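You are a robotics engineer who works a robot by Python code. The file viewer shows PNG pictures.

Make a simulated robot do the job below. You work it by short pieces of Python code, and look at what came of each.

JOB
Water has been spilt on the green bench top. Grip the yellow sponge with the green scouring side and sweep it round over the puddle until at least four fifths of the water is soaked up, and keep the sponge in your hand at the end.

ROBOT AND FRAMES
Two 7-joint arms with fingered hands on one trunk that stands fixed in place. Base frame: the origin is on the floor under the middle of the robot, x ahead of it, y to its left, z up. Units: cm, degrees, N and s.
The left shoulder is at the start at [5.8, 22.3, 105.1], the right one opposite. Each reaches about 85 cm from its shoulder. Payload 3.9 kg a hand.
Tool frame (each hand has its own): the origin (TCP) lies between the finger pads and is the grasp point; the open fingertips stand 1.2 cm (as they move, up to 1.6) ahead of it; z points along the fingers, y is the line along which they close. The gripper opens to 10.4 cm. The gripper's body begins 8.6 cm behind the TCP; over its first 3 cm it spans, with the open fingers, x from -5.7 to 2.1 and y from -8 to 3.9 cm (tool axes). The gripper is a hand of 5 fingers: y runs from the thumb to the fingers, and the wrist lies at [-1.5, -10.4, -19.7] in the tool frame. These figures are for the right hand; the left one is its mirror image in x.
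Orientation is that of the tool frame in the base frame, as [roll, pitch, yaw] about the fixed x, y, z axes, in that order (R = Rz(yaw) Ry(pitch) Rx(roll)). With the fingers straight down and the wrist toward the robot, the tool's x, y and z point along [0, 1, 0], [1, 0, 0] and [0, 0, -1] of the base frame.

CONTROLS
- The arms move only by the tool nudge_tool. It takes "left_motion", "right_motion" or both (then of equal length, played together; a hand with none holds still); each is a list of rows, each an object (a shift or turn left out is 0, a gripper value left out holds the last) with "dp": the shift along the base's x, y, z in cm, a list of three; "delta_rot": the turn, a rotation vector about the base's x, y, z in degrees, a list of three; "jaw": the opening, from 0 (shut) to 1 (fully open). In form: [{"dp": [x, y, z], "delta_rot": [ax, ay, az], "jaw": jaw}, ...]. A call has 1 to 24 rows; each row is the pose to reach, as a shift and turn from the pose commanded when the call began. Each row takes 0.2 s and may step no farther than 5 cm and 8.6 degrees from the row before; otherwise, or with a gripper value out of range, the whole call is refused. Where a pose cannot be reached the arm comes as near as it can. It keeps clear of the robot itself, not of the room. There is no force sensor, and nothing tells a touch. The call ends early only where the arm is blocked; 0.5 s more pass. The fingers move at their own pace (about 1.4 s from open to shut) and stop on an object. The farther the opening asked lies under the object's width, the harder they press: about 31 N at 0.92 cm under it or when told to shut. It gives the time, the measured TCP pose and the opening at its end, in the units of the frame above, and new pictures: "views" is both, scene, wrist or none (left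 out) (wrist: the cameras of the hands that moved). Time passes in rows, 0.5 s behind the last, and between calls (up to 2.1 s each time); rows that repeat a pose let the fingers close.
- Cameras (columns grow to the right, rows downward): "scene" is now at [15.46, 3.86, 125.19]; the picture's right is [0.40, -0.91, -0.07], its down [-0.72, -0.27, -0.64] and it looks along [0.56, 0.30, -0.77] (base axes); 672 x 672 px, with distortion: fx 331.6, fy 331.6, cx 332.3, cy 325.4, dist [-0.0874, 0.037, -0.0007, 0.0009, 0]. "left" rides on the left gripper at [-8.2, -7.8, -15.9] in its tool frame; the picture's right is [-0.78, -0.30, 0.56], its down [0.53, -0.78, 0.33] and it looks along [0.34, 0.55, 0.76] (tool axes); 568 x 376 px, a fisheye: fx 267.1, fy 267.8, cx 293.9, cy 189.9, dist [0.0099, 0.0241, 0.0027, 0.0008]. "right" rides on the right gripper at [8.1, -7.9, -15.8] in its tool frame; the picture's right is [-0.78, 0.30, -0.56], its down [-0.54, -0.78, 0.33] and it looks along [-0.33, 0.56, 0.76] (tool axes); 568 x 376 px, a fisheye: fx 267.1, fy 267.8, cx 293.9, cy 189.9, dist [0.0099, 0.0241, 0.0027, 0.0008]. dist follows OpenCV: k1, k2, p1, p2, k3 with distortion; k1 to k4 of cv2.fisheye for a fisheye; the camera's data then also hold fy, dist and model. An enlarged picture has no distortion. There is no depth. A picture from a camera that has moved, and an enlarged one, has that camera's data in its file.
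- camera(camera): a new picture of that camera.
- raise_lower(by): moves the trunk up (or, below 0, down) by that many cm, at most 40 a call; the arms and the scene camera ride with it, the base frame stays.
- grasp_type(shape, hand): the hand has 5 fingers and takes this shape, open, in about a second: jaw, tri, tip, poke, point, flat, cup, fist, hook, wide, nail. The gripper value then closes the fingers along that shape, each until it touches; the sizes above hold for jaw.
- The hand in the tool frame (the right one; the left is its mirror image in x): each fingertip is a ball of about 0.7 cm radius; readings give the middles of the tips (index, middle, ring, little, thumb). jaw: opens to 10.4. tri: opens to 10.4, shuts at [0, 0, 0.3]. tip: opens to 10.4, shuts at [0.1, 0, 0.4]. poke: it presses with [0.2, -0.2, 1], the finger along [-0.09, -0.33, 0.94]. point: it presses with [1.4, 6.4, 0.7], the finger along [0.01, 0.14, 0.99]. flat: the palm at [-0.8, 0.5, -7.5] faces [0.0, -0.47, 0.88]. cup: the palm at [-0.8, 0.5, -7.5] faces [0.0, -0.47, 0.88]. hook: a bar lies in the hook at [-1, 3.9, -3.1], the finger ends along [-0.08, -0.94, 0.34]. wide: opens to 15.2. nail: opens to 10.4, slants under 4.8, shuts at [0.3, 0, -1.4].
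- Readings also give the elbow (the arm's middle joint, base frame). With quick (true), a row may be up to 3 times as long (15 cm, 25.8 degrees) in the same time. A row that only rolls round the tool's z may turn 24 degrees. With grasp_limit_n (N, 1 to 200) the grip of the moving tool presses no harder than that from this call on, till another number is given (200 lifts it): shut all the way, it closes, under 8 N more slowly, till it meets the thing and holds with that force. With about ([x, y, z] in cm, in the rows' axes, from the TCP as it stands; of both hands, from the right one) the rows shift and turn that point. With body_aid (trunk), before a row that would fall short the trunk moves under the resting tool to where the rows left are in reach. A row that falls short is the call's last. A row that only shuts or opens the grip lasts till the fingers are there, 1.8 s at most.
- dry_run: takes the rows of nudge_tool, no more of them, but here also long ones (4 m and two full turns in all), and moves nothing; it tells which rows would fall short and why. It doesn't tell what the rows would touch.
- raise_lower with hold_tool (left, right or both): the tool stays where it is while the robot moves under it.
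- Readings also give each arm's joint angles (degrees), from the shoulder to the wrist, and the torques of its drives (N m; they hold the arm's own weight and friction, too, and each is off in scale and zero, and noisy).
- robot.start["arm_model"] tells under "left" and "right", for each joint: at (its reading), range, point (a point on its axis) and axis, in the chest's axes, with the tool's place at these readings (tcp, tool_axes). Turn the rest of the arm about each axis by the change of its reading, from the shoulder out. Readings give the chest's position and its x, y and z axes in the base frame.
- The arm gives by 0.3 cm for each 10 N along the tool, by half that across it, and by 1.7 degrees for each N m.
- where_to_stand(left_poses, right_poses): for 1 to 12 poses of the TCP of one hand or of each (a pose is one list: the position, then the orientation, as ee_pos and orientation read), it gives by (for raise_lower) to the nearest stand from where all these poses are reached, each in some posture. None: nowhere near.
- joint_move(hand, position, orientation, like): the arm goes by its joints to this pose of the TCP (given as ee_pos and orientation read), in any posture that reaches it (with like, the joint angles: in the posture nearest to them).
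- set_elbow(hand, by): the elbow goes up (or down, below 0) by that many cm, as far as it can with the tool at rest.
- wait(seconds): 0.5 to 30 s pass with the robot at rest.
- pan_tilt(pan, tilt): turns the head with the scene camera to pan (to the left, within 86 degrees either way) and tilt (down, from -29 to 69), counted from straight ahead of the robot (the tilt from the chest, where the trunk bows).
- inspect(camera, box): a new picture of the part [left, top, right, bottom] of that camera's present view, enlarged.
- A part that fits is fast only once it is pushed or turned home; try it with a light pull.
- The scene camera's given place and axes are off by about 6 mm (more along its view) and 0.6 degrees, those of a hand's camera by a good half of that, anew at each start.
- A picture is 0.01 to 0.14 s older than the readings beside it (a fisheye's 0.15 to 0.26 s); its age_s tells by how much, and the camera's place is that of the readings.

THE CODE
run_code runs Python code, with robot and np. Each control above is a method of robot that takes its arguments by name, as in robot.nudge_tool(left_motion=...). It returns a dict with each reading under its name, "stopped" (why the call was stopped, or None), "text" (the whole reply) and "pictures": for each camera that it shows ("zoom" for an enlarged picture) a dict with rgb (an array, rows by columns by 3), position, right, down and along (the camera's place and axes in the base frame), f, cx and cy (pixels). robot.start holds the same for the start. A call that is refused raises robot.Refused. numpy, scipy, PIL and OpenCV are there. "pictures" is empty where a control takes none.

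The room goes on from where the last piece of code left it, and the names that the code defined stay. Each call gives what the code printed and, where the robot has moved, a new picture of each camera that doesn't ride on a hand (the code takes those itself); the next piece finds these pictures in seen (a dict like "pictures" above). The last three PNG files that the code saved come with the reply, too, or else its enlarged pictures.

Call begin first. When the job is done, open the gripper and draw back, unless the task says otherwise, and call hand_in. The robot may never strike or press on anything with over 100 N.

Request:
begin()

```text
The code runs in /workdir/runs/start0.
t: 0.0
left_ee_pos: [34.44, 51.79, 103.9]
left_orientation: [-180.0, 0.2, 89.9]
left_width: 10.38
left_shape: jaw
left_fingertips: [[-0.58, 5.83, 0.38], [1.08, 5.85, 0.34], [2.79, 5.96, -0.05], [4.29, 5.73, -1.89], [0.03, -5.87, 0.19]]
left_joint angles: [0.8, 77.2, 61.2, 108.1, 85.9, -106.7, 7.0]
left_joint torques: [4.23, 12.69, 4.74, 0.83, 0.07, 0.81, 0.02]
left_elbow: [5.82, 54.55, 99.41]
right_ee_pos: [43.46, 4.12, 104.74]
right_orientation: [-179.9, 0.0, 89.8]
right_width: 10.37
right_shape: jaw
right_fingertips: [[0.63, 5.79, 0.32], [-1.08, 5.88, 0.4], [-2.83, 5.86, 0.06], [-4.3, 5.7, -1.87], [0.01, -5.82, 0.2]]
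right_joint angles: [127.5, 12.7, -81.7, 104.9, -97.1, 98.2, -88.9]
right_joint torques: [12.64, 1.78, 4.41, -2.92, -0.83, -0.03, -0.22]
right_elbow: [34.42, -27.53, 120.49]
trunk travel left (down, up): [-17.5, 21.6]
chest position: [1.92, 0.2, 105.74]
chest axes: [[0.9859, -0.0004, -0.1674], [0.0, 1.0, -0.0023], [0.1674, 0.0023, 0.9859]]
head pan, tilt: [23.9, 41.6]
at 0 s; pictures: scene
```

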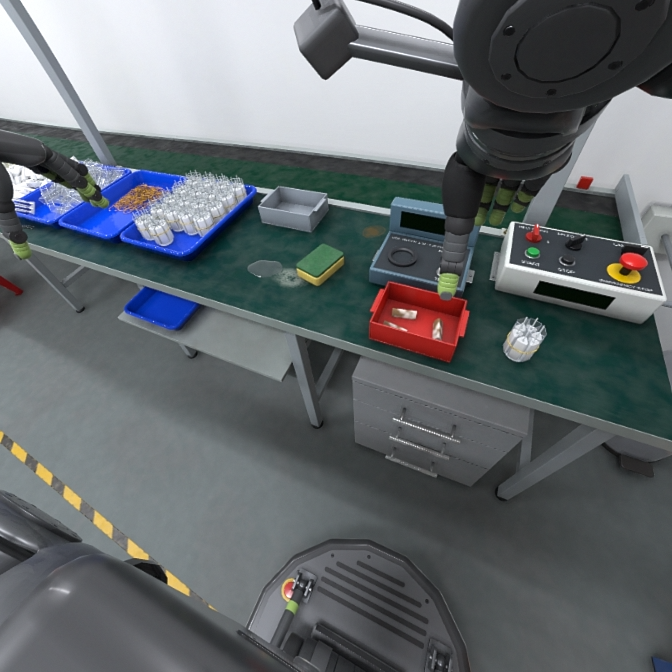

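```python
print({k:v for k,v in robot.start.items() if k not in('pictures','text')})
s=robot.start['pictures']['scene']; print({k:v for k,v in s.items() if k!='rgb'})
z=robot.inspect(camera='scene',box=[225,200,375,350])
print(z['text'])
from PIL import Image
Image.fromarray(z['pictures']['zoom']['rgb']).save('z.png')
for c in ('left','right'):
    r=robot.camera(camera=c); p=r['pictures'][c]; Image.fromarray(p['rgb']).save(c+'.png'); print({k:v for k,v in p.items() if k!='rgb'})
```

```text
{'stopped': None, 't': 0.0, 'left_ee_pos': [34.44, 51.79, 103.9], 'left_orientation': [-180.0, 0.2, 89.9], 'left_width': 10.38, 'left_shape': 'jaw', 'left_fingertips': [[-0.58, 5.83, 0.38], [1.08, 5.85, 0.34], [2.79, 5.96, -0.05], [4.29, 5.73, -1.89], [0.03, -5.87, 0.19]], 'left_joint angles': [0.8, 77.2, 61.2, 108.1, 85.9, -106.7, 7.0], 'left_joint torques': [4.23, 12.69, 4.74, 0.83, 0.07, 0.81, 0.02], 'left_elbow': [5.82, 54.55, 99.41], 'right_ee_pos': [43.46, 4.12, 104.74], 'right_orientation': [-179.9, 0.0, 89.8], 'right_width': 10.37, 'right_shape': 'jaw', 'right_fingertips': [[0.63, 5.79, 0.32], [-1.08, 5.88, 0.4], [-2.83, 5.86, 0.06], [-4.3, 5.7, -1.87], [0.01, -5.82, 0.2]], 'right_joint angles': [127.5, 12.7, -81.7, 104.9, -97.1, 98.2, -88.9], 'right_joint torques': [12.64, 1.78, 4.41, -2.92, -0.83, -0.03, -0.22], 'right_elbow': [34.42, -27.53, 120.49], 'trunk travel left (down, up)': [-17.5, 21.6], 'chest position': [1.92, 0.2, 105.74], 'chest axes': [[0.9859, -0.0004, -0.1674], [0.0, 1.0, -0.0023], [0.1674, 0.0023, 0.9859]], 'head pan, tilt': [23.9, 41.6], 'arm_model': {'left': {'at': [0.84, 77.22, 61.23, 108.06, 85.86, -106.7, 6.99], 'range': [[-66.0, 170.0], [-23.0, 147.0], [-147.0, 147.0], [2.0, 144.0], [-164.0, 164.0], [-115.0, 115.0], [-172.0, 172.0]], 'point': [[3.89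, 15.11, 0.09], [3.89, 22.06, 0.1], [3.92, 31.65, -2.05], [4.93, 54.41, -5.34], [9.52, 55.22, 3.37], [18.64, 52.76, 21.63], [22.64, 52.77, 17.85]], 'axis': [[0.0004, -1.0, -0.0023], [0.9999, 0.0004, 0.0156], [-0.0031, -0.9757, 0.2189], [0.8838, -0.105, -0.4558], [-0.4438, 0.12, -0.8881], [-0.0838, -0.9922, -0.0922], [-0.7271, -0.0023, 0.6866]], 'slides': [False, False, False, False, False, False, False], 'tcp': [32.24, 51.32, 3.93], 'tool_axes': [[0.0003, 1.0, 0.0037], [0.9859, -0.0009, 0.1675], [0.1675, 0.0036, -0.9859]]}, 'right': {'at': [127.47, 12.73, -81.71, 104.89, -97.05, 98.24, -88.88], 'range': [[-66.0, 170.0], [-23.0, 147.0], [-147.0, 147.0], [2.0, 144.0], [-164.0, 164.0], [-115.0, 115.0], [-172.0, 172.0]], 'point': [[3.91, -15.6, 0.01], [3.91, -22.55, 0.0], [11.51, -24.72, 5.83], [29.43, -27.87, 19.94], [29.83, -18.23, 22.08], [27.43, 2.11, 23.9], [31.43, 2.12, 20.12]], 'axis': [[0.0004, -1.0, -0.0023], [0.609, 0.0021, -0.7931], [0.7737, -0.2214, 0.5936], [-0.6278, -0.1427, 0.7652], [-0.1169, 0.9892, 0.0885], [-0.6866, -0.0161, -0.7268], [0.7269, 0.0025, -0.6867]], 'slides': [False, False, False, False, False, False, False], 'tcp': [41.03, 3.68, 6.2], 'tool_axes': [[0.0005, 1.0, 0.0042], [0.9859, -0.0012, 0.1672], [0.1673, 0.004, -0.9859]]}}}
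{'position': array([ 15.46,   3.86, 125.19]), 'right': array([ 0.3991, -0.9146, -0.0656]), 'down': array([-0.7233, -0.27  , -0.6355]), 'along': array([ 0.5635,  0.3011, -0.7693]), 'f': 331.6, 'cx': 332.3, 'cy': 325.4, 'fy': 331.6, 'dist': array([-0.0874,  0.037 , -0.0007,  0.0009,  0.    ]), 'model': 'radial', 'age_s': 0.116}
4.40 times; it has an f, cx and cy of its own
{'position': array([ 26.68,  43.69, 119.64]), 'right': array([-0.2966, -0.7773, -0.5548]), 'down': array([-0.7769,  0.5343, -0.3332]), 'along': array([ 0.5554,  0.3322, -0.7623]), 'f': 267.1, 'cx': 293.9, 'cy': 189.9, 'fy': 267.8, 'dist': array([0.0099, 0.0241, 0.0027, 0.0008]), 'model': 'fisheye', 'age_s': 0.211}
{'position': array([ 35.74,  12.22, 120.72]), 'right': array([ 0.2964, -0.7759,  0.5569]), 'down': array([-0.7781, -0.5342, -0.3303]), 'along': array([ 0.5538, -0.3354, -0.7621]), 'f': 267.1, 'cx': 293.9, 'cy': 189.9, 'fy': 267.8, 'dist': array([0.0099, 0.0241, 0.0027, 0.0008]), 'model': 'fisheye', 'age_s': 0.214}
at 0 s; pictures: z.png, left.png, right.png
```

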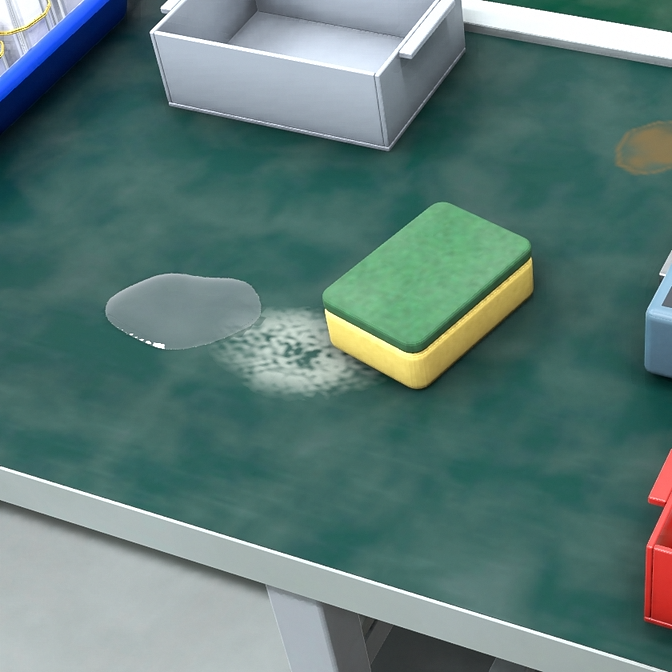

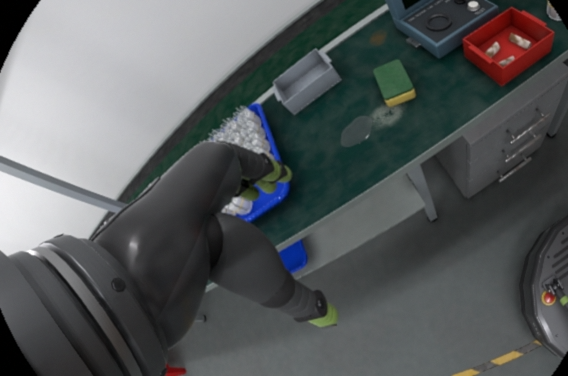

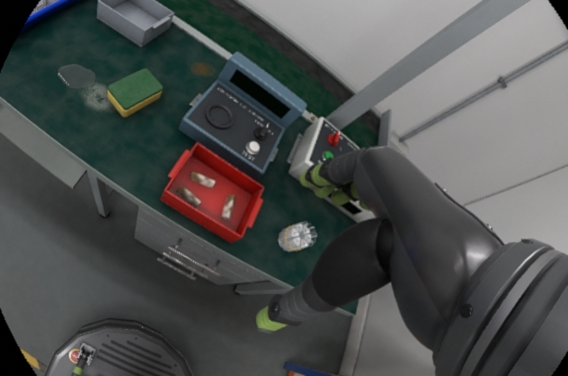

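```python
import cv2
Z={'scene':z['pictures']['zoom']}
Z['left']=robot.inspect(camera='left',box=[325,50,435,160])['pictures']['zoom']
Z['right']=robot.inspect(camera='right',box=[50,35,170,155])['pictures']['zoom']
for k,p in Z.items():
    print(k,p['rgb'].shape,{a:b for a,b in p.items() if a!='rgb'})
Image.fromarray(Z['left']['rgb']).save('zl.png');Image.fromarray(Z['right']['rgb']).save('zr.png')
def ray(p,u,v):
    x=(u-p['cx'])/p['f']; y=(v-p['cy'])/p.get('fy',p['f'])
    m=p.get('model')
    if m=='fisheye':
        q=cv2.fisheye.undistortPoints(np.array([[[x,y]]],float),np.eye(3),np.array(p['dist'],float))[0,0]; x,y=q
    elif m=='radial':
        q=cv2.undistortPoints(np.array([[[x,y]]],float),np.eye(3),np.array(p['dist'],float))[0,0]; x,y=q
    d=np.array(p['along'])+x*np.array(p['right'])+y*np.array(p['down'])
    return np.array(p['position'],float),d/np.linalg.norm(d)
def onz(p,u,v,zz):
    o,d=ray(p,u,v); return o+d*(zz-o[2])/d[2]
def tri(obs):
    A=np.zeros((3,3));b=np.zeros(3);R=[]
    for p,u,v in obs:
        o,d=ray(p,u,v);M=np.eye(3)-np.outer(d,d);A+=M;b+=M@o;R.append((o,M))
    X=np.linalg.solve(A,b);return X.round(2),[round(float(np.linalg.norm(M@(X-o))),2) for o,M in R]
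def proj(p,X):
    d=np.array(X,float)-np.array(p['position']);c=np.array([d@p['right'],d@p['down'],d@p['along']])
    x,y=c[0]/c[2],c[1]/c[2];m=p.get('model')
    if m=='fisheye':
        x,y=cv2.fisheye.distortPoints(np.array([[[x,y]]]),np.eye(3),np.array(p['dist'],float))[0,0]
    elif m=='radial':
        x,y=cv2.projectPoints(np.array([[x,y,1.]]),np.zeros(3),np.zeros(3),np.eye(3),np.array(p['dist'],float))[0][0,0]
    return np.array([x*p['f']+p['cx'],y*p.get('fy',p['f'])+p['cy']])
```

```text
scene (672, 672, 3) {'position': array([ 15.46,   3.86, 125.19]), 'right': array([ 0.3991, -0.9146, -0.0656]), 'down': array([-0.7233, -0.27  , -0.6355]), 'along': array([ 0.5635,  0.3011, -0.7693]), 'f': 1458.1, 'cx': 481.9, 'cy': 562.5, 'age_s': 0.116}
left (568, 568, 3) {'position': array([ 26.68,  43.69, 119.64]), 'right': array([-0.2966, -0.7773, -0.5548]), 'down': array([-0.7769,  0.5343, -0.3332]), 'along': array([ 0.5554,  0.3322, -0.7623]), 'f': 1084.9, 'cx': -127.6, 'cy': 688.7, 'age_s': 0.211}
right (568, 568, 3) {'position': array([ 35.74,  12.22, 120.72]), 'right': array([ 0.2964, -0.7759,  0.5569]), 'down': array([-0.7781, -0.5342, -0.3303]), 'along': array([ 0.5538, -0.3354, -0.7621]), 'f': 613.2, 'cx': 875.1, 'cy': 604.2, 'age_s': 0.214}
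at 0 s; pictures: zl.png, zr.png
```

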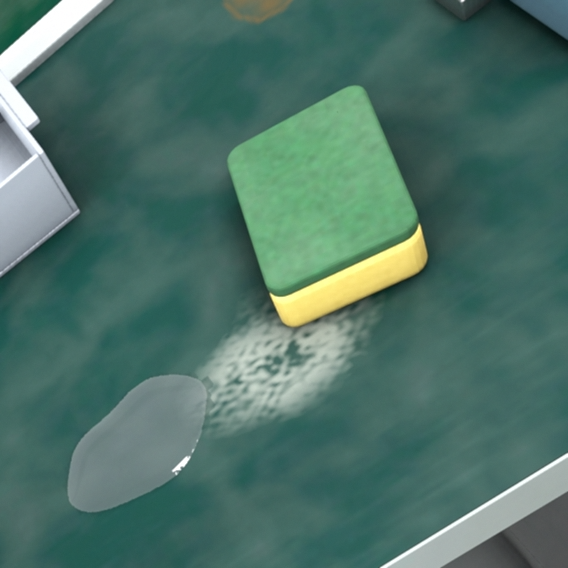

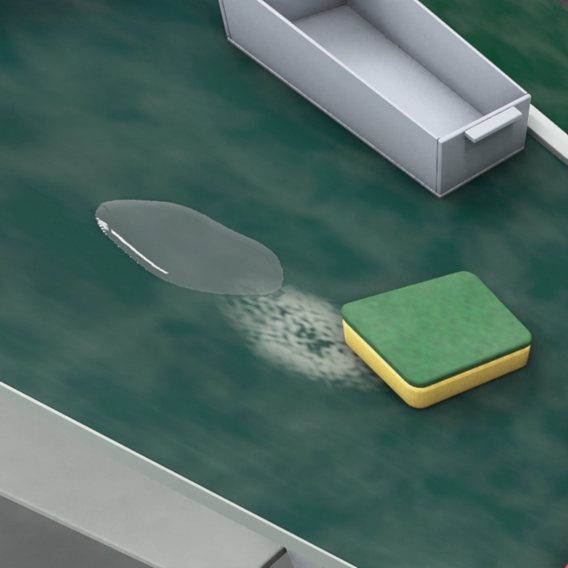

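```python
S,L,R=Z['scene'],Z['left'],Z['right']
print('bin corner bottom',tri([(S,389,150),(L,79,212),(R,440,197)]))
for a,b in (((S,389,150),(L,79,212)),((S,389,150),(R,440,197)),((L,79,212),(R,440,197))): print(tri([a,b]))
print('bin corner top',tri([(S,379,76),(L,40,153),(R,438,140)]))
c={'nearleft':[(S,318,297),(L,273,295),(R,338,309)],'nearright':[(S,414,350),(L,421,223),(R,416,388)],'farright':[(S,537,246),(L,359,80),(R,536,339)],'farleft':[(S,441,198),(L,225,155),(R,468,268)]}
for k,v in c.items(): print(k,tri(v))
print('bottom nr',tri([(S,420,389),(L,427,262),(R,420,408)]))
print('puddle',tri([(S,183,310),(L,137,443),(R,190,248)]))
```

```text
bin corner bottom (array([78.  , 40.43, 75.4 ]), [0.47, 0.21, 0.66])
(array([77.97, 40.6 , 75.76]), [0.13, 0.13])
(array([73.63, 37.66, 79.36]), [0.3, 0.3])
(array([78.49, 40.47, 74.66]), [0.38, 0.38])
bin corner top (array([78.04, 40.56, 80.17]), [0.42, 0.2, 0.6])
nearleft (array([62.21, 36.26, 78.25]), [0.46, 0.17, 0.6])
nearright (array([60.48, 30.17, 78.19]), [0.39, 0.26, 0.63])
farright (array([69.64, 27.64, 78.14]), [0.36, 0.24, 0.59])
farleft (array([71.25, 33.81, 78.33]), [0.46, 0.17, 0.56])
bottom nr (array([60.8 , 30.24, 75.38]), [0.4, 0.22, 0.59])
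puddle (array([61.81, 44.7 , 75.5 ]), [0.31, 0.25, 0.55])
at 0 s; pictures: none, as the robot has not moved
```

```python
def projN(p,P):
    d=P-np.array(p['position']);c=np.stack([d@p['right'],d@p['down'],d@p['along']],-1)
    xy=(c[:,:2]/c[:,2:]);m=p.get('model')
    if m=='fisheye': xy=cv2.fisheye.distortPoints(xy[None].astype(float),np.eye(3),np.array(p['dist'],float))[0]
    elif m=='radial':
        k1,k2,p1,p2,k3=p['dist'];x,y=xy.T;r=x*x+y*y;g=1+k1*r+k2*r*r+k3*r**3
        xy=np.stack([x*g+2*p1*x*y+p2*(r+2*x*x),y*g+p1*(r+2*y*y)+2*p2*x*y],-1)
    return xy*[p['f'],p.get('fy',p['f'])]+[p['cx'],p['cy']]
def top(p,zz=75.3,xr=(45,90),yr=(15,70),s=14):
    xs=np.arange(xr[1],xr[0],-1/s);ys=np.arange(yr[1],yr[0],-1/s)
    X,Y=np.meshgrid(xs,ys,indexing='ij');P=np.stack([X.ravel(),Y.ravel(),np.full(X.size,zz)],-1)
    uv=projN(p,P).reshape(*X.shape,2).astype(np.float32)
    im=cv2.remap(np.ascontiguousarray(p['rgb']),uv[...,0],uv[...,1],cv2.INTER_LINEAR)
    for x in range(int(np.ceil(xr[0]/5)*5),int(xr[1]),5):
        r=int((xr[1]-x)*s);cv2.line(im,(0,r),(im.shape[1],r),(255,255,0),1);cv2.putText(im,str(x),(2,r-2),0,.4,(255,255,255),1)
    for y in range(int(np.ceil(yr[0]/5)*5),int(yr[1]),5):
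        cc=int((yr[1]-y)*s);cv2.line(im,(cc,0),(cc,im.shape[0]),(255,255,0),1);cv2.putText(im,str(y),(cc+2,12),0,.4,(255,255,255),1)
    return im
big=robot.inspect(camera='scene',box=[150,150,410,410])['pictures']['zoom']
Image.fromarray(top(big)).save('top.png')
for nm,p,pts in (('S',S,[(106,309),(170,273),(235,279),(261,301),(230,335),(165,349)]),('L',L,[(68,490),(88,512),(180,472),(207,395),(165,375),(85,435)]),('R',R,[(96,212),(150,201),(260,243),(283,275),(250,295),(170,283)])):
    print(nm,[onz(p,u,v,75.4)[:2].round(1).tolist() for u,v in pts])
for yaw in (-15,165):
    print(yaw,robot.where_to_stand(left_poses=[[66,32,77.5,180,0,yaw],[66,32,90,180,0,yaw],[58,48,77.5,180,0,yaw],[66,48,77.5,180,0,yaw],[58,41,77.5,180,0,yaw]])['text'])
```

```text
S [[60.9, 49.1], [64.7, 47.4], [65.4, 43.8], [64.3, 41.5], [61.4, 41.7], [59.3, 44.4]]
L [[62.2, 48.9], [60.4, 48.6], [59.2, 44.0], [62.1, 41.0], [64.7, 42.0], [64.6, 46.8]]
R [[60.0, 47.9], [62.7, 47.4], [64.5, 42.7], [63.4, 40.5], [60.8, 40.5], [58.6, 43.1]]
-15 by: None
165 by: -10.0
at 0 s; pictures: scene, top.png
```

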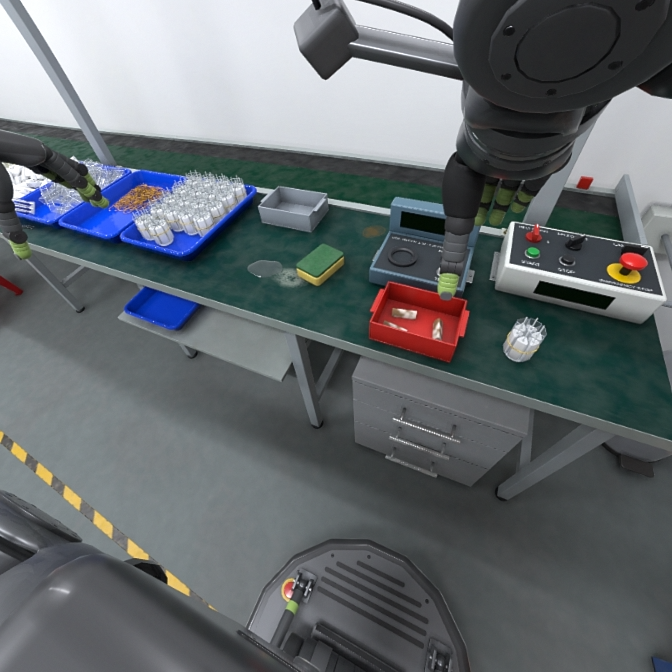

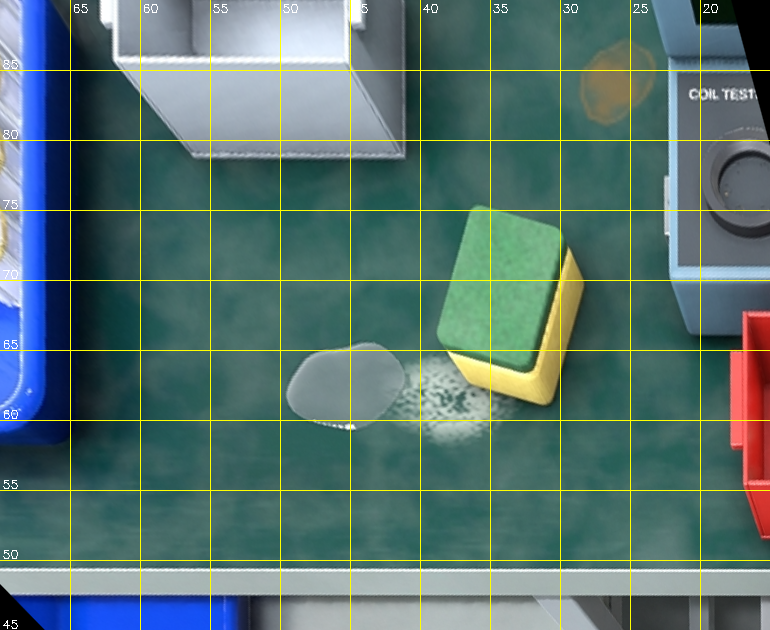

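```python
from scipy.spatial.transform import Rotation as Rot
st=dict(robot.start)
def Rm(o): return Rot.from_euler('xyz',o,degrees=True)
def rowto(st,pos,ori,hand='left'):
    rv=(Rm(ori)*Rm(st[hand+'_orientation']).inv()).as_rotvec(degrees=True)
    return {'dp':(np.array(pos)-st[hand+'_ee_pos']).tolist(),'delta_rot':rv.tolist()}
for yaw in (165,75):
    print(yaw,robot.dry_run(left_motion=[rowto(st,[66,32,92],[180,0,yaw]),rowto(st,[66,32,77.5],[180,0,yaw]),rowto(st,[62,45,77.5],[180,0,yaw])])['text'])
    print(robot.where_to_stand(left_poses=[[66,32,77.5,180,0,yaw],[66,32,85,180,0,yaw],[58,48,77.5,180,0,yaw],[66,48,77.5,180,0,yaw],[58,41,77.5,180,0,yaw]])['text'])
```

```text
165 left hand would fall short: row 1, 2, 3 (row 1: joint 1, 2 at its end (1 is at the shoulder); short by 1.9 cm and 3.0 degrees; another posture of the arm reaches the last pose; with body_aid the robot looks for a place from which the rows are in reach)
left fingertips at the last pose, as now bent (base frame): [[64.0, 50.4, 77.3], [62.4, 50.9, 77.2], [60.8, 51.4, 77.6], [59.2, 51.5, 79.5], [60.4, 39.2, 77.4]]
by: -10.0
75 every row is in reach
left fingertips at the last pose, as now bent (base frame): [[67.4, 42.8, 77.3], [67.9, 44.4, 77.2], [68.4, 46.1, 77.6], [68.5, 47.6, 79.5], [56.2, 46.4, 77.4]]
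by: -10.0
at 0 s; pictures: scene
```

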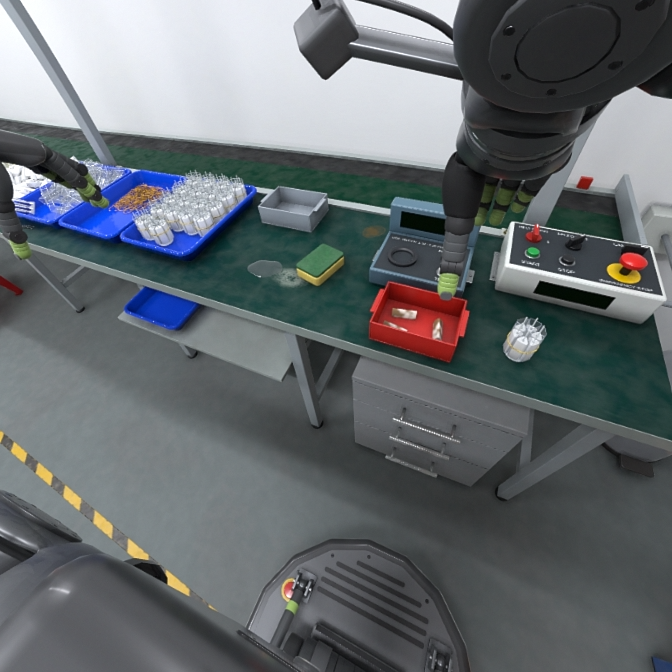

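```python
st=robot.raise_lower(by=-10);print(st['text'])
for yaw in (165,75):
    print(yaw,robot.dry_run(left_motion=[rowto(st,[66,32,88],[180,0,yaw]),rowto(st,[66,32,77.5],[180,0,yaw]),rowto(st,[62,45,77.5],[180,0,yaw]),rowto(st,[66,49,77.5],[180,0,yaw]),rowto(st,[58,49,77.5],[180,0,yaw]),rowto(st,[58,41,77.5],[180,0,yaw])])['text'])
```

```text
t: 1.8
left_ee_pos: [34.33, 51.76, 94.01]
left_orientation: [179.9, 0.2, 90.0]
left_width: 10.38
left_shape: jaw
left_fingertips: [[-0.58, 5.83, 0.38], [1.08, 5.85, 0.34], [2.79, 5.96, -0.05], [4.29, 5.73, -1.89], [0.03, -5.87, 0.19]]
left_joint angles: [6.1, 75.8, 75.9, 110.4, 89.7, -115.3, 7.3]
left_joint torques: [2.9, 12.15, 3.84, 0.56, -0.03, 0.9, -0.04]
left_elbow: [9.56, 54.64, 86.96]
right_ee_pos: [43.21, 4.2, 94.97]
right_orientation: [-180.0, 0.1, 89.8]
right_width: 10.37
right_shape: jaw
right_fingertips: [[0.63, 5.79, 0.32], [-1.08, 5.88, 0.4], [-2.83, 5.86, 0.06], [-4.3, 5.7, -1.87], [0.01, -5.82, 0.2]]
right_joint angles: [136.9, 10.5, -72.4, 109.7, -94.5, 108.1, -83.1]
right_joint torques: [11.45, 2.34, 3.97, -3.13, -0.93, -0.06, -0.22]
right_elbow: [39.35, -26.27, 108.29]
trunk travel left (down, up): [-7.5, 31.6]
chest position: [7.09, 0.24, 94.31]
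chest axes: [[0.9389, -0.0007, -0.3442], [0.0, 1.0, -0.0022], [0.3442, 0.002, 0.9389]]
head pan, tilt: [23.9, 41.6]
165 every row is in reach
left fingertips at the last pose, as now bent (base frame): [[60.1, 46.4, 77.1], [58.5, 46.9, 77.0], [56.9, 47.5, 77.5], [55.4, 47.6, 79.4], [56.5, 35.2, 77.3]]
75 every row is in reach
left fingertips at the last pose, as now bent (base frame): [[63.5, 38.8, 77.1], [64.0, 40.5, 77.0], [64.6, 42.1, 77.5], [64.7, 43.6, 79.4], [52.3, 42.5, 77.3]]
at 2 s; pictures: scene
```

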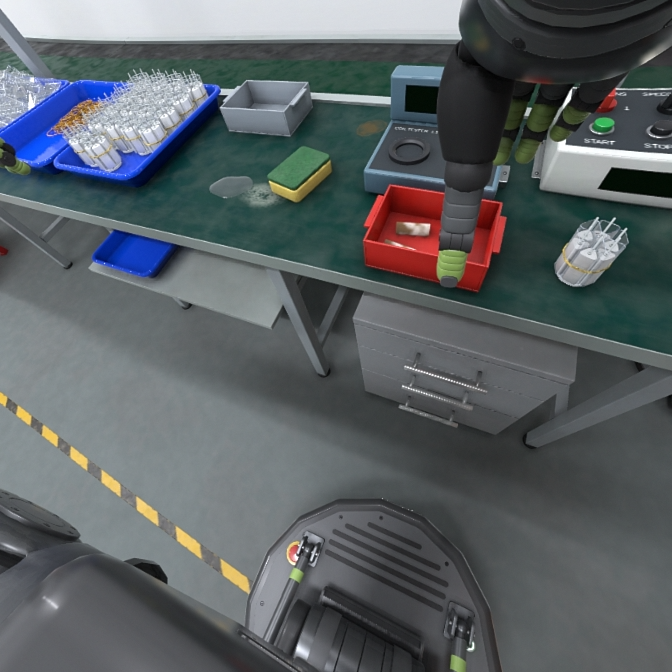

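```python
cmd={'left':None}
def path(st,pos,ori,hand='left',step=3.0,ang=6.0,jaw=None):
    r=rowto(st,pos,ori,hand);dp=np.array(r['dp']);rv=np.array(r['delta_rot'])
    n=int(max(1,np.ceil(np.linalg.norm(dp)/step),np.ceil(np.linalg.norm(rv)/ang)))
    rows=[{'dp':(dp*i/n).tolist(),'delta_rot':(rv*i/n).tolist()} for i in range(1,n+1)]
    if jaw is not None:
        for q in rows:q['jaw']=jaw
    return rows
def show(st,h='left'):
    print('t',st['t'],'stopped',st['stopped'])
    for k in ('ee_pos','orientation','width','joint angles','joint torques','elbow'): print(' ',k,st.get(h+'_'+k))
def save(p,n): Image.fromarray(p['rgb']).save(n)
st=robot.nudge_tool(left_motion=path(st,[55,42,93],[180,0,120]),views='none');show(st)
st=robot.nudge_tool(left_motion=path(st,[65.9,32,89],[180,0,165]),views='wrist');show(st)
save(st['pictures']['left'],'l.png')
save(robot.camera(camera='right')['pictures']['right'],'r.png')
```

```text
t 4.6 stopped None
  ee_pos [55.06, 41.9, 92.96]
  orientation [179.9, -0.3, 120.0]
  width 10.38
  joint angles [-13.0, 113.0, 56.3, 102.9, 81.4, -86.5, 59.1]
  joint torques [8.42, 7.93, 6.22, -2.62, -0.67, 0.36, 0.06]
  elbow [19.65, 51.62, 104.39]
t 6.7 stopped None
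  ee_pos [65.84, 32.0, 89.09]
  orientation [-180.0, 0.1, 165.0]
  width 10.38
  joint angles [-41.9, 146.5, 72.4, 73.0, 76.4, -107.2, 104.8]
  joint torques [13.28, 1.68, 5.09, -2.6, -0.69, -0.34, 0.04]
  elbow [36.25, 38.9, 105.77]
at 7 s; pictures: scene, l.png, r.png
```

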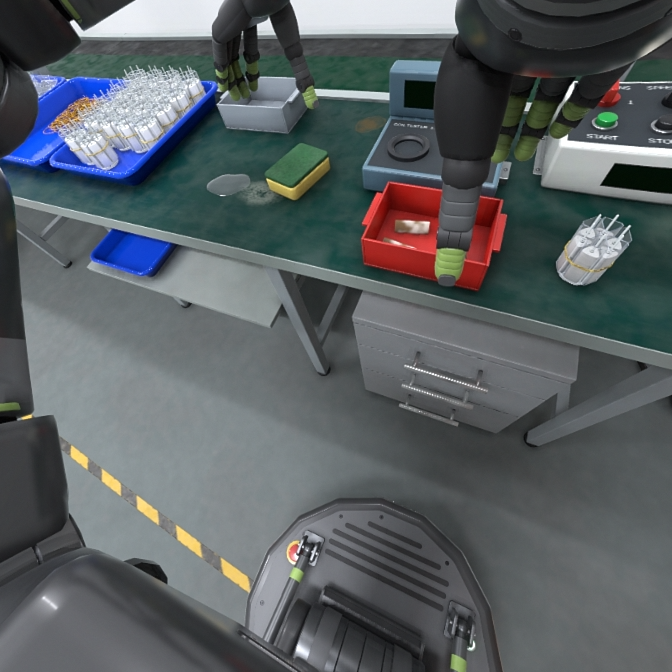

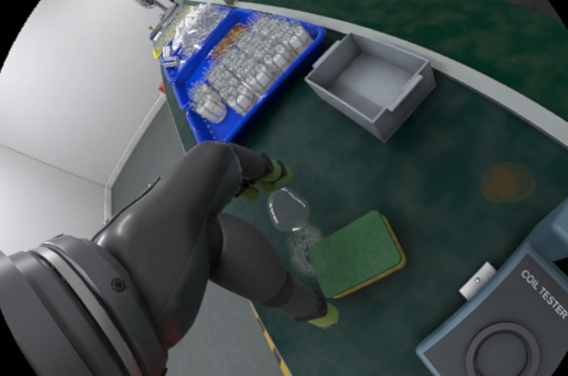

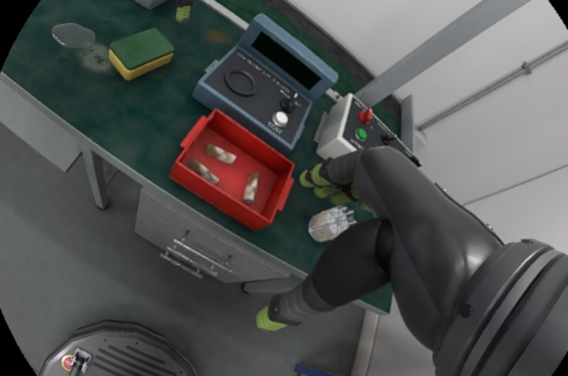

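```python
L2=robot.inspect(camera='left',box=[255,125,435,305])['pictures']['zoom']
S2=robot.inspect(camera='scene',box=[195,70,345,220])['pictures']['zoom']
R2=robot.inspect(camera='right',box=[85,0,205,120])['pictures']['zoom']
save(L2,'l.png');save(S2,'s.png');save(R2,'r.png')
```

```text
at 7 s; pictures: l.png, s.png, r.png
```

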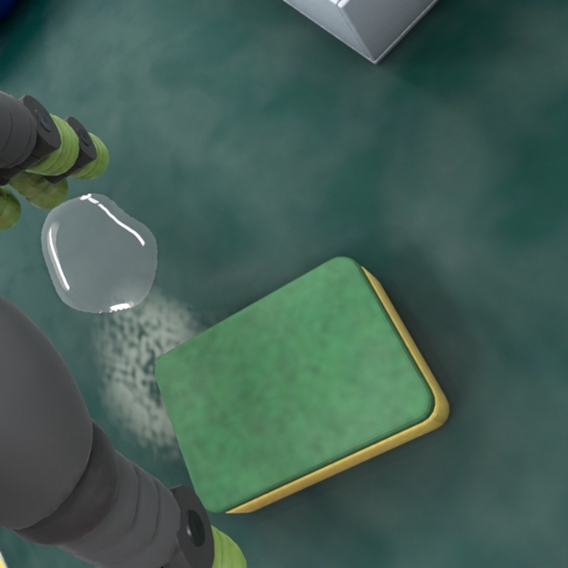

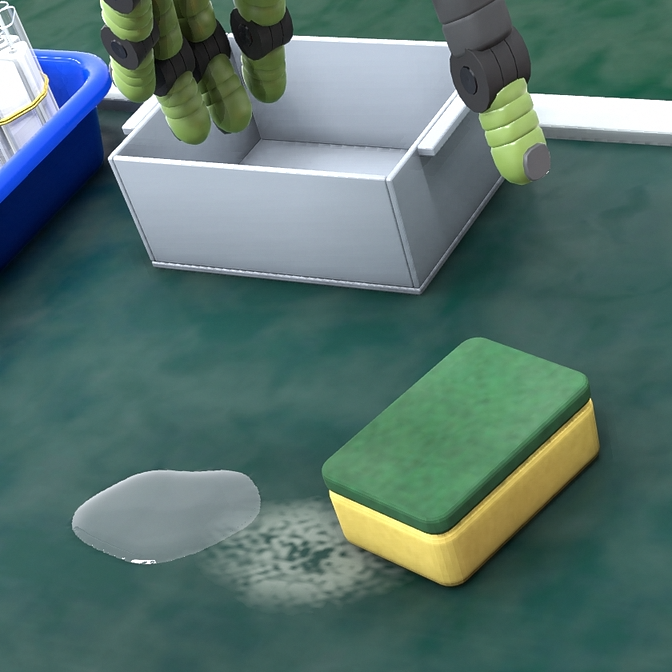

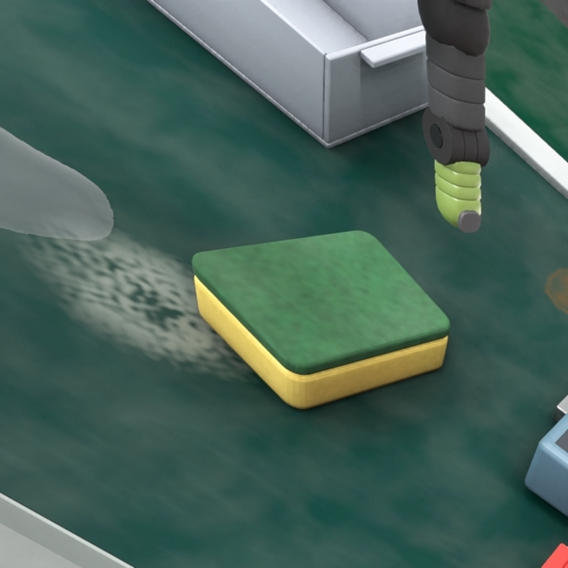

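```python
print('bin',tri([(S2,421,294),(L2,376,64),(R2,328,148)]),tri([(L,79,212),(L2,376,64)]),tri([(S,389,150),(L,79,212),(R,440,197),(S2,421,294),(L2,376,64),(R2,328,148)]))
c2={'nearleft':[(S2,315,470),(L2,151,361),(R2,186,254)],'nearright':[(S2,440,527),(L2,208,520),(R2,296,366)],'farright':[(S2,596,377),(L2,440,412),(R2,457,325)],'farleft':[(S2,474,332),(L2,348,250),(R2,366,228)]}
C=[]
for k in c2:
    a=tri(c2[k]);print(k,a,tri(c2[k]+c[k])[0],onz(*c2[k][1],78.2).round(2));C.append(a[0])
C=np.array(C);print(C.mean(0),np.degrees(np.arctan2(*((C[2]+C[3]-C[0]-C[1])[[1,0]]))))
th=np.array(st['left_ee_pos'])+Rm(st['left_orientation']).apply(st['left_fingertips'][4])
print('thumb',th,tri([(S2,522,160),(R2,459,209)]),proj(S2,th),proj(R2,th),proj(L2,th))
```

```text
bin (array([78.01, 40.52, 75.5 ]), [0.48, 0.14, 0.6]) (array([78.1 , 40.61, 75.51]), [0.03, 0.03]) (array([77.97, 40.46, 75.48]), [0.39, 0.17, 0.73, 0.53, 0.22, 0.54])
nearleft (array([62.33, 36.47, 78.37]), [0.47, 0.09, 0.49]) [62.25 36.35 78.33] [62.36 36.58 78.2 ]
nearright (array([60.61, 30.24, 78.29]), [0.36, 0.09, 0.32]) [60.54 30.21 78.23] [60.66 30.22 78.2 ]
farright (array([69.6 , 27.68, 78.48]), [0.43, 0.1, 0.49]) [69.58 27.66 78.33] [69.66 27.78 78.2 ]
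farleft (array([71.3 , 33.88, 78.49]), [0.47, 0.1, 0.53]) [71.26 33.84 78.42] [71.39 34.06 78.2 ]
[65.96   32.0675 78.4075] -16.000155855847073
thumb [64.29207479 26.33769413 88.89994793] (array([59.89, 23.87, 91.75]), [0.06, 0.06]) [527.56873396 176.23215162] [450.98789178 188.40633761] [200.1712533  572.92681426]
at 7 s; pictures: none, as the robot has not moved
```

```python
st=robot.nudge_tool(left_motion=path(st,[66.4,32.0,82],[180,0,164],step=2),views='none');show(st)
st=robot.nudge_tool(left_motion=path(st,[66.4,32.0,77.95],[180,0,164],step=1),views='wrist');show(st)
save(st['pictures']['left'],'l.png')
save(robot.inspect(camera='scene',box=[215,90,365,240])['pictures']['zoom'],'s.png')
save(robot.inspect(camera='right',box=[85,0,205,120])['pictures']['zoom'],'r.png')
```

```text
t 8.0 stopped None
  ee_pos [66.38, 31.92, 81.88]
  orientation [-180.0, -0.2, 163.9]
  width 10.38
  joint angles [-47.3, 144.7, 70.5, 77.5, 74.2, -101.7, 109.6]
  joint torques [14.1, 0.91, 5.62, -1.91, -0.7, -0.43, 0.06]
  elbow [37.03, 39.58, 102.26]
t 9.3 stopped None
  ee_pos [66.41, 32.12, 77.95]
  orientation [-179.9, -0.2, 163.9]
  width 10.38
  joint angles [-50.4, 144.1, 68.7, 79.2, 73.0, -98.4, 112.7]
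  joint torques [14.35, 0.77, 5.72, -1.75, -0.72, -0.5, 0.07]
  elbow [37.18, 39.81, 100.9]
at 9 s; pictures: scene, l.png, s.png, r.png
```

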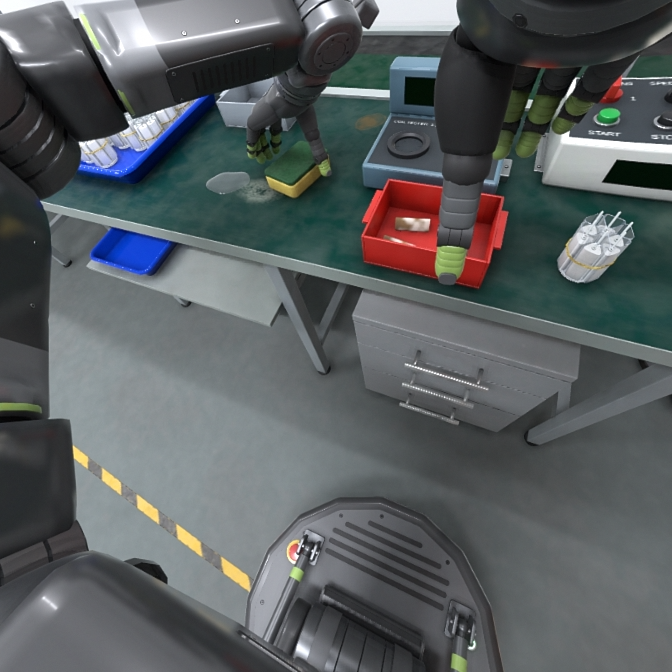

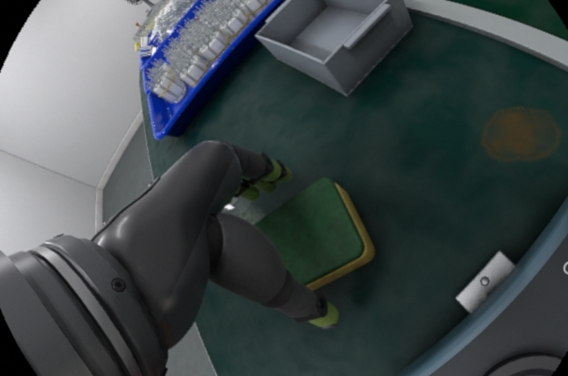

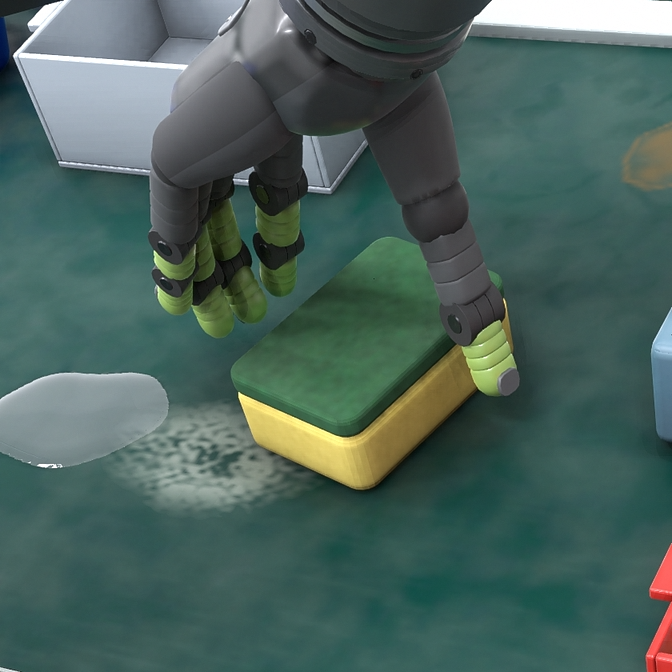

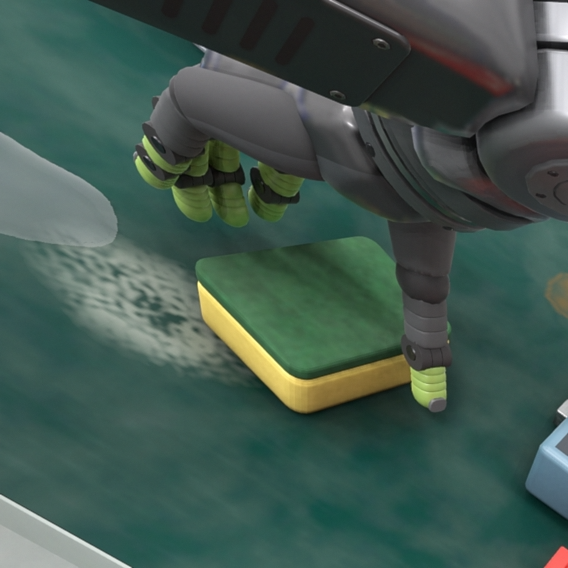

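```python
st=robot.nudge_tool(left_motion=[{'jaw':0.75},{'jaw':0.0},{'jaw':0.0},{'jaw':0.0}],grasp_limit_n=18,views='wrist');show(st);print(st['left_fingertips'])
save(robot.inspect(camera='left',box=[220,150,400,330])['pictures']['zoom'],'l.png')
save(robot.inspect(camera='scene',box=[235,110,345,220])['pictures']['zoom'],'s.png')
save(robot.inspect(camera='right',box=[85,0,205,120])['pictures']['zoom'],'r.png')
```

```text
t 11.9 stopped None
  ee_pos [66.49, 32.13, 78.05]
  orientation [-180.0, -0.2, 163.9]
  width 4.32
  joint angles [-50.4, 144.1, 68.7, 79.1, 73.0, -98.5, 112.6]
  joint torques [13.54, 2.2, 5.57, -1.65, -0.14, -0.19, -0.04]
  elbow [37.18, 39.81, 100.9]
[[-0.63, 2.67, 0.47], [1.11, 2.62, 0.51], [2.71, 2.47, 0.08], [4.38, 1.81, -1.25], [-0.06, -3.45, 0.31]]
at 12 s; pictures: scene, l.png, s.png, r.png
```

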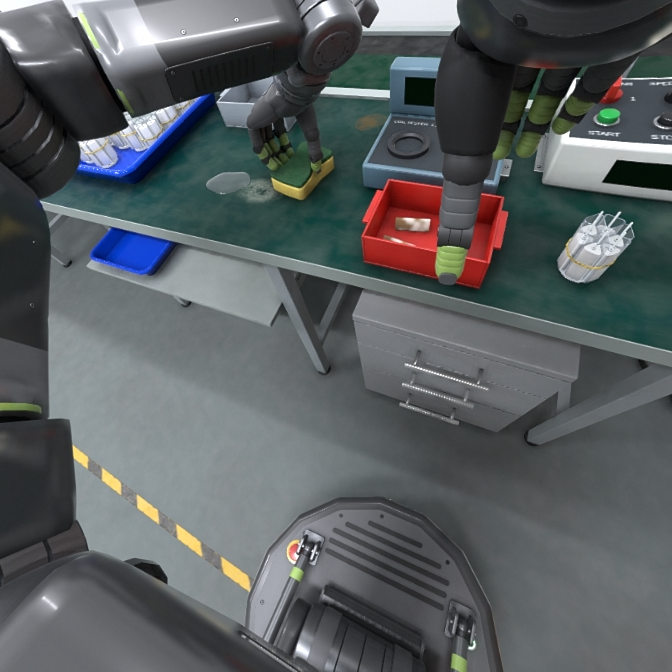

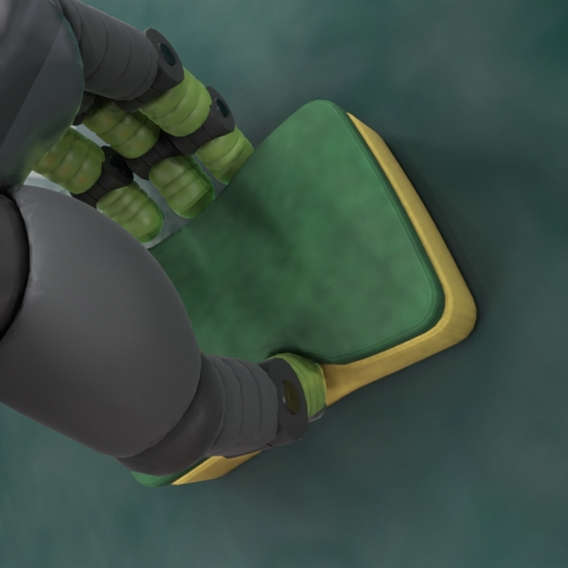

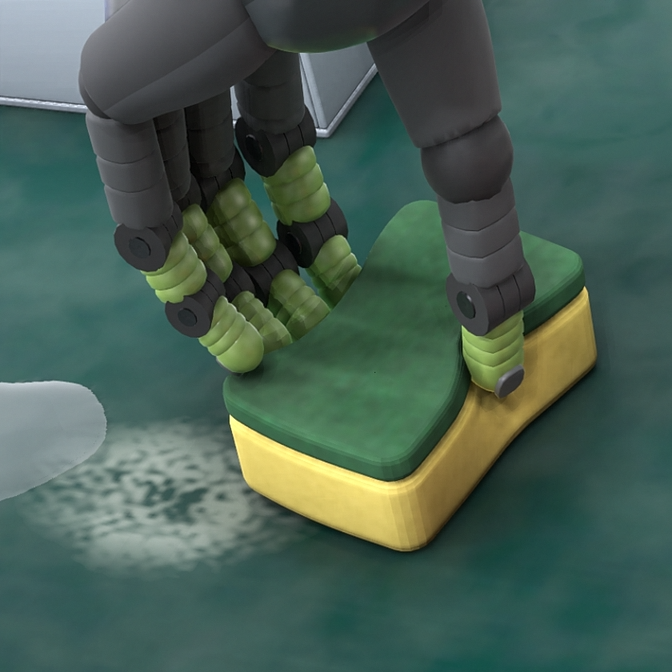

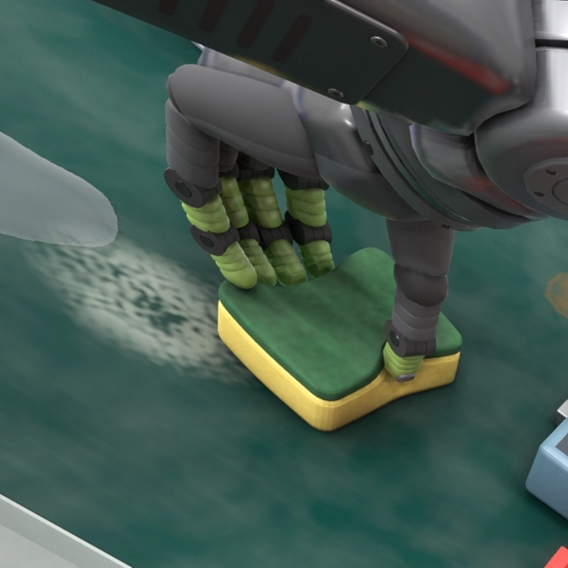

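```python
st=robot.nudge_tool(left_motion=[{'jaw':0.9},{'jaw':0.9}],views='none');show(st)
st=robot.nudge_tool(left_motion=path(st,[66.3,31.7,77.4],[180,0,164],step=0.4),views='none');show(st)
st=robot.nudge_tool(left_motion=[{'jaw':0.0},{'jaw':0.0},{'jaw':0.0}],grasp_limit_n=11,views='none');show(st);print(st['left_fingertips'])
save(robot.inspect(camera='left',box=[220,150,400,330])['pictures']['zoom'],'l.png')
save(robot.inspect(camera='scene',box=[235,110,345,220])['pictures']['zoom'],'s.png')
save(robot.inspect(camera='right',box=[85,0,205,120])['pictures']['zoom'],'r.png')
```

```text
t 13.7 stopped None
  ee_pos [66.35, 32.15, 77.98]
  orientation [-179.9, -0.2, 163.9]
  width 9.48
  joint angles [-50.4, 144.1, 68.7, 79.2, 73.0, -98.4, 112.7]
  joint torques [14.24, 1.14, 5.7, -2.24, -0.76, -0.41, 0.02]
  elbow [37.18, 39.81, 100.9]
t 14.4 stopped None
  ee_pos [66.47, 31.75, 77.48]
  orientation [-179.7, 0.6, 164.0]
  width 9.48
  joint angles [-50.9, 144.1, 68.7, 79.9, 72.8, -97.8, 114.1]
  joint torques [13.9, 1.56, 5.67, -1.85, -0.72, -0.43, 0.03]
  elbow [37.07, 39.81, 100.66]
t 16.7 stopped None
  ee_pos [66.47, 31.66, 77.32]
  orientation [-179.7, 0.6, 164.0]
  width 4.78
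  joint angles [-50.8, 144.1, 68.7, 80.0, 72.8, -97.8, 114.1]
  joint torques [13.51, 1.88, 5.64, -1.39, -0.4, -0.37, 0.05]
  elbow [37.07, 39.81, 100.66]
[[-0.56, 2.7, 0.54], [1.1, 2.34, 0.39], [2.8, 2.26, 0.1], [4.28, 1.79, -1.17], [-0.09, -4.12, 0.3]]
at 18 s; pictures: scene, l.png, s.png, r.png
```

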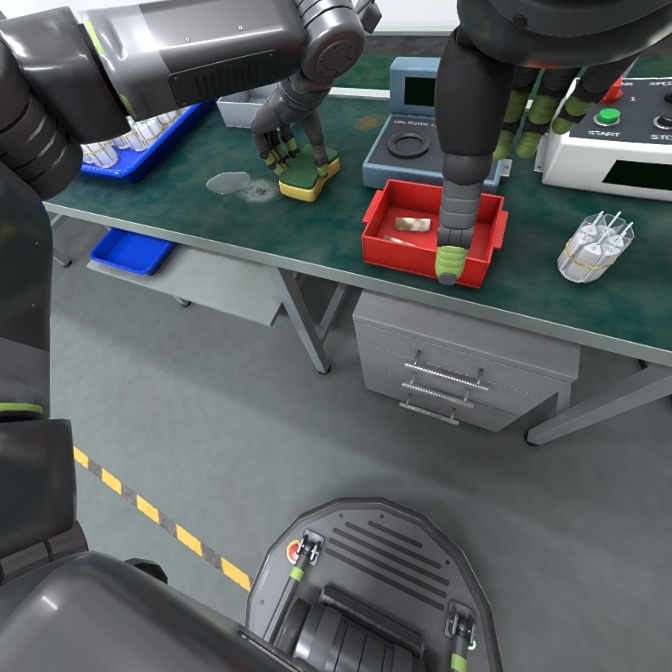

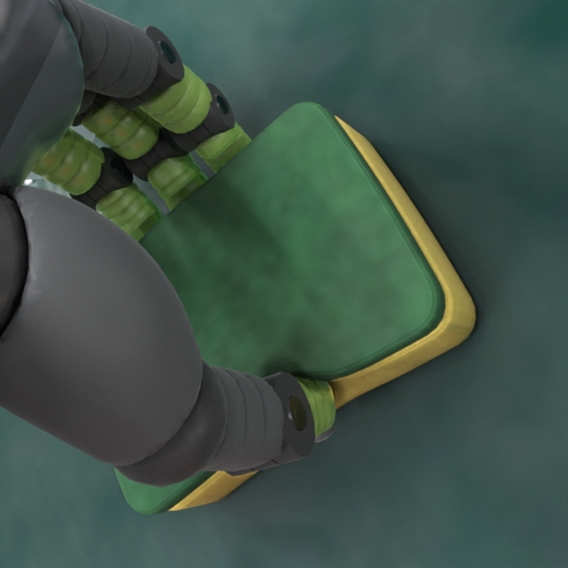

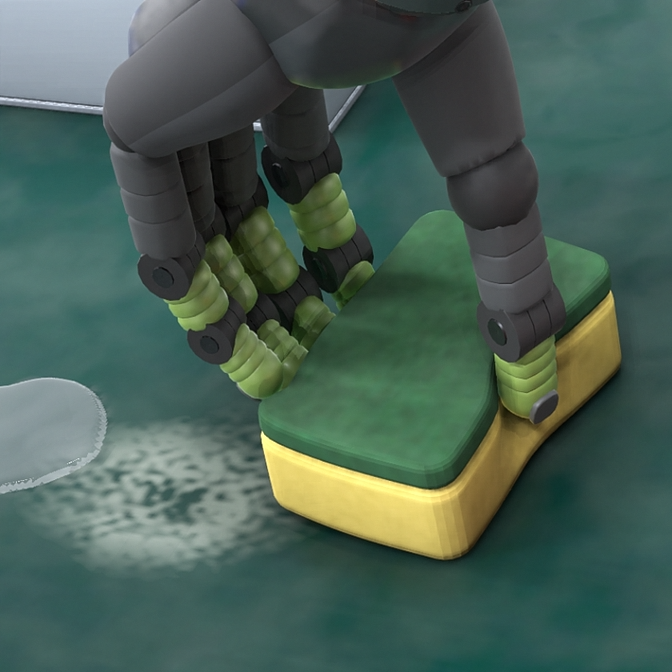

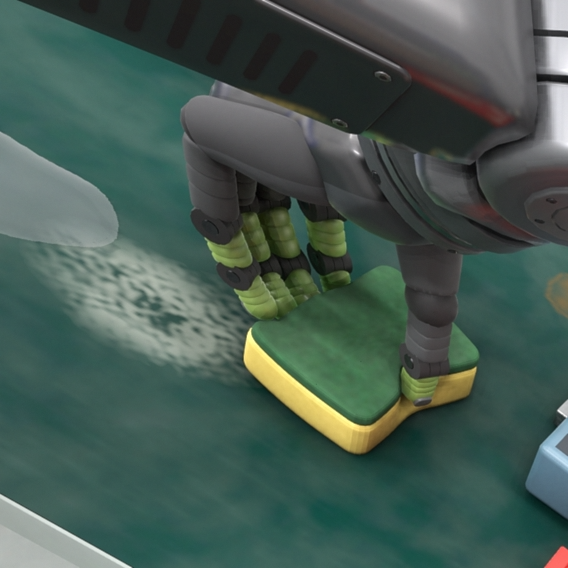

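```python
st=robot.nudge_tool(left_motion=[{'dp':[0,0,0.6*i]} for i in range(1,5)],views='none');show(st);print(st['left_fingertips'])
save(robot.inspect(camera='left',box=[220,150,400,330])['pictures']['zoom'],'l.png')
save(robot.inspect(camera='scene',box=[200,100,350,250])['pictures']['zoom'],'s.png')
print(robot.dry_run(left_motion=[{'dp':[-3.9,13.9,0]},{'dp':[-3.9,13.9,-2.7]},{'dp':[-1,13.9,-2.7]},{'dp':[-3.9,17.9,-2.7]},{'dp':[-7,13.9,-2.7]},{'dp':[-3.9,10,-2.7]}])['text'])
```

```text
t 19.6 stopped None
  ee_pos [66.37, 31.54, 79.94]
  orientation [-179.7, 0.6, 164.0]
  width 0.67
  joint angles [-48.5, 144.5, 69.1, 79.0, 74.1, -99.4, 112.3]
  joint torques [14.32, 1.47, 5.71, -2.77, -0.63, -0.43, -0.02]
  elbow [37.03, 39.97, 101.89]
[[-0.71, 0.15, 0.41], [1.17, 0.1, 0.5], [2.85, 0.1, 0.16], [4.33, 0.2, -1.24], [-0.2, -3.23, 0.31]]
every row is in reach
left fingertips at the last pose, as now bent (base frame): [[63.2, 41.6, 76.7], [61.5, 42.1, 76.6], [59.9, 42.6, 77.0], [58.4, 43.0, 78.3], [61.8, 38.4, 76.8]]
at 20 s; pictures: scene, l.png, s.png
```

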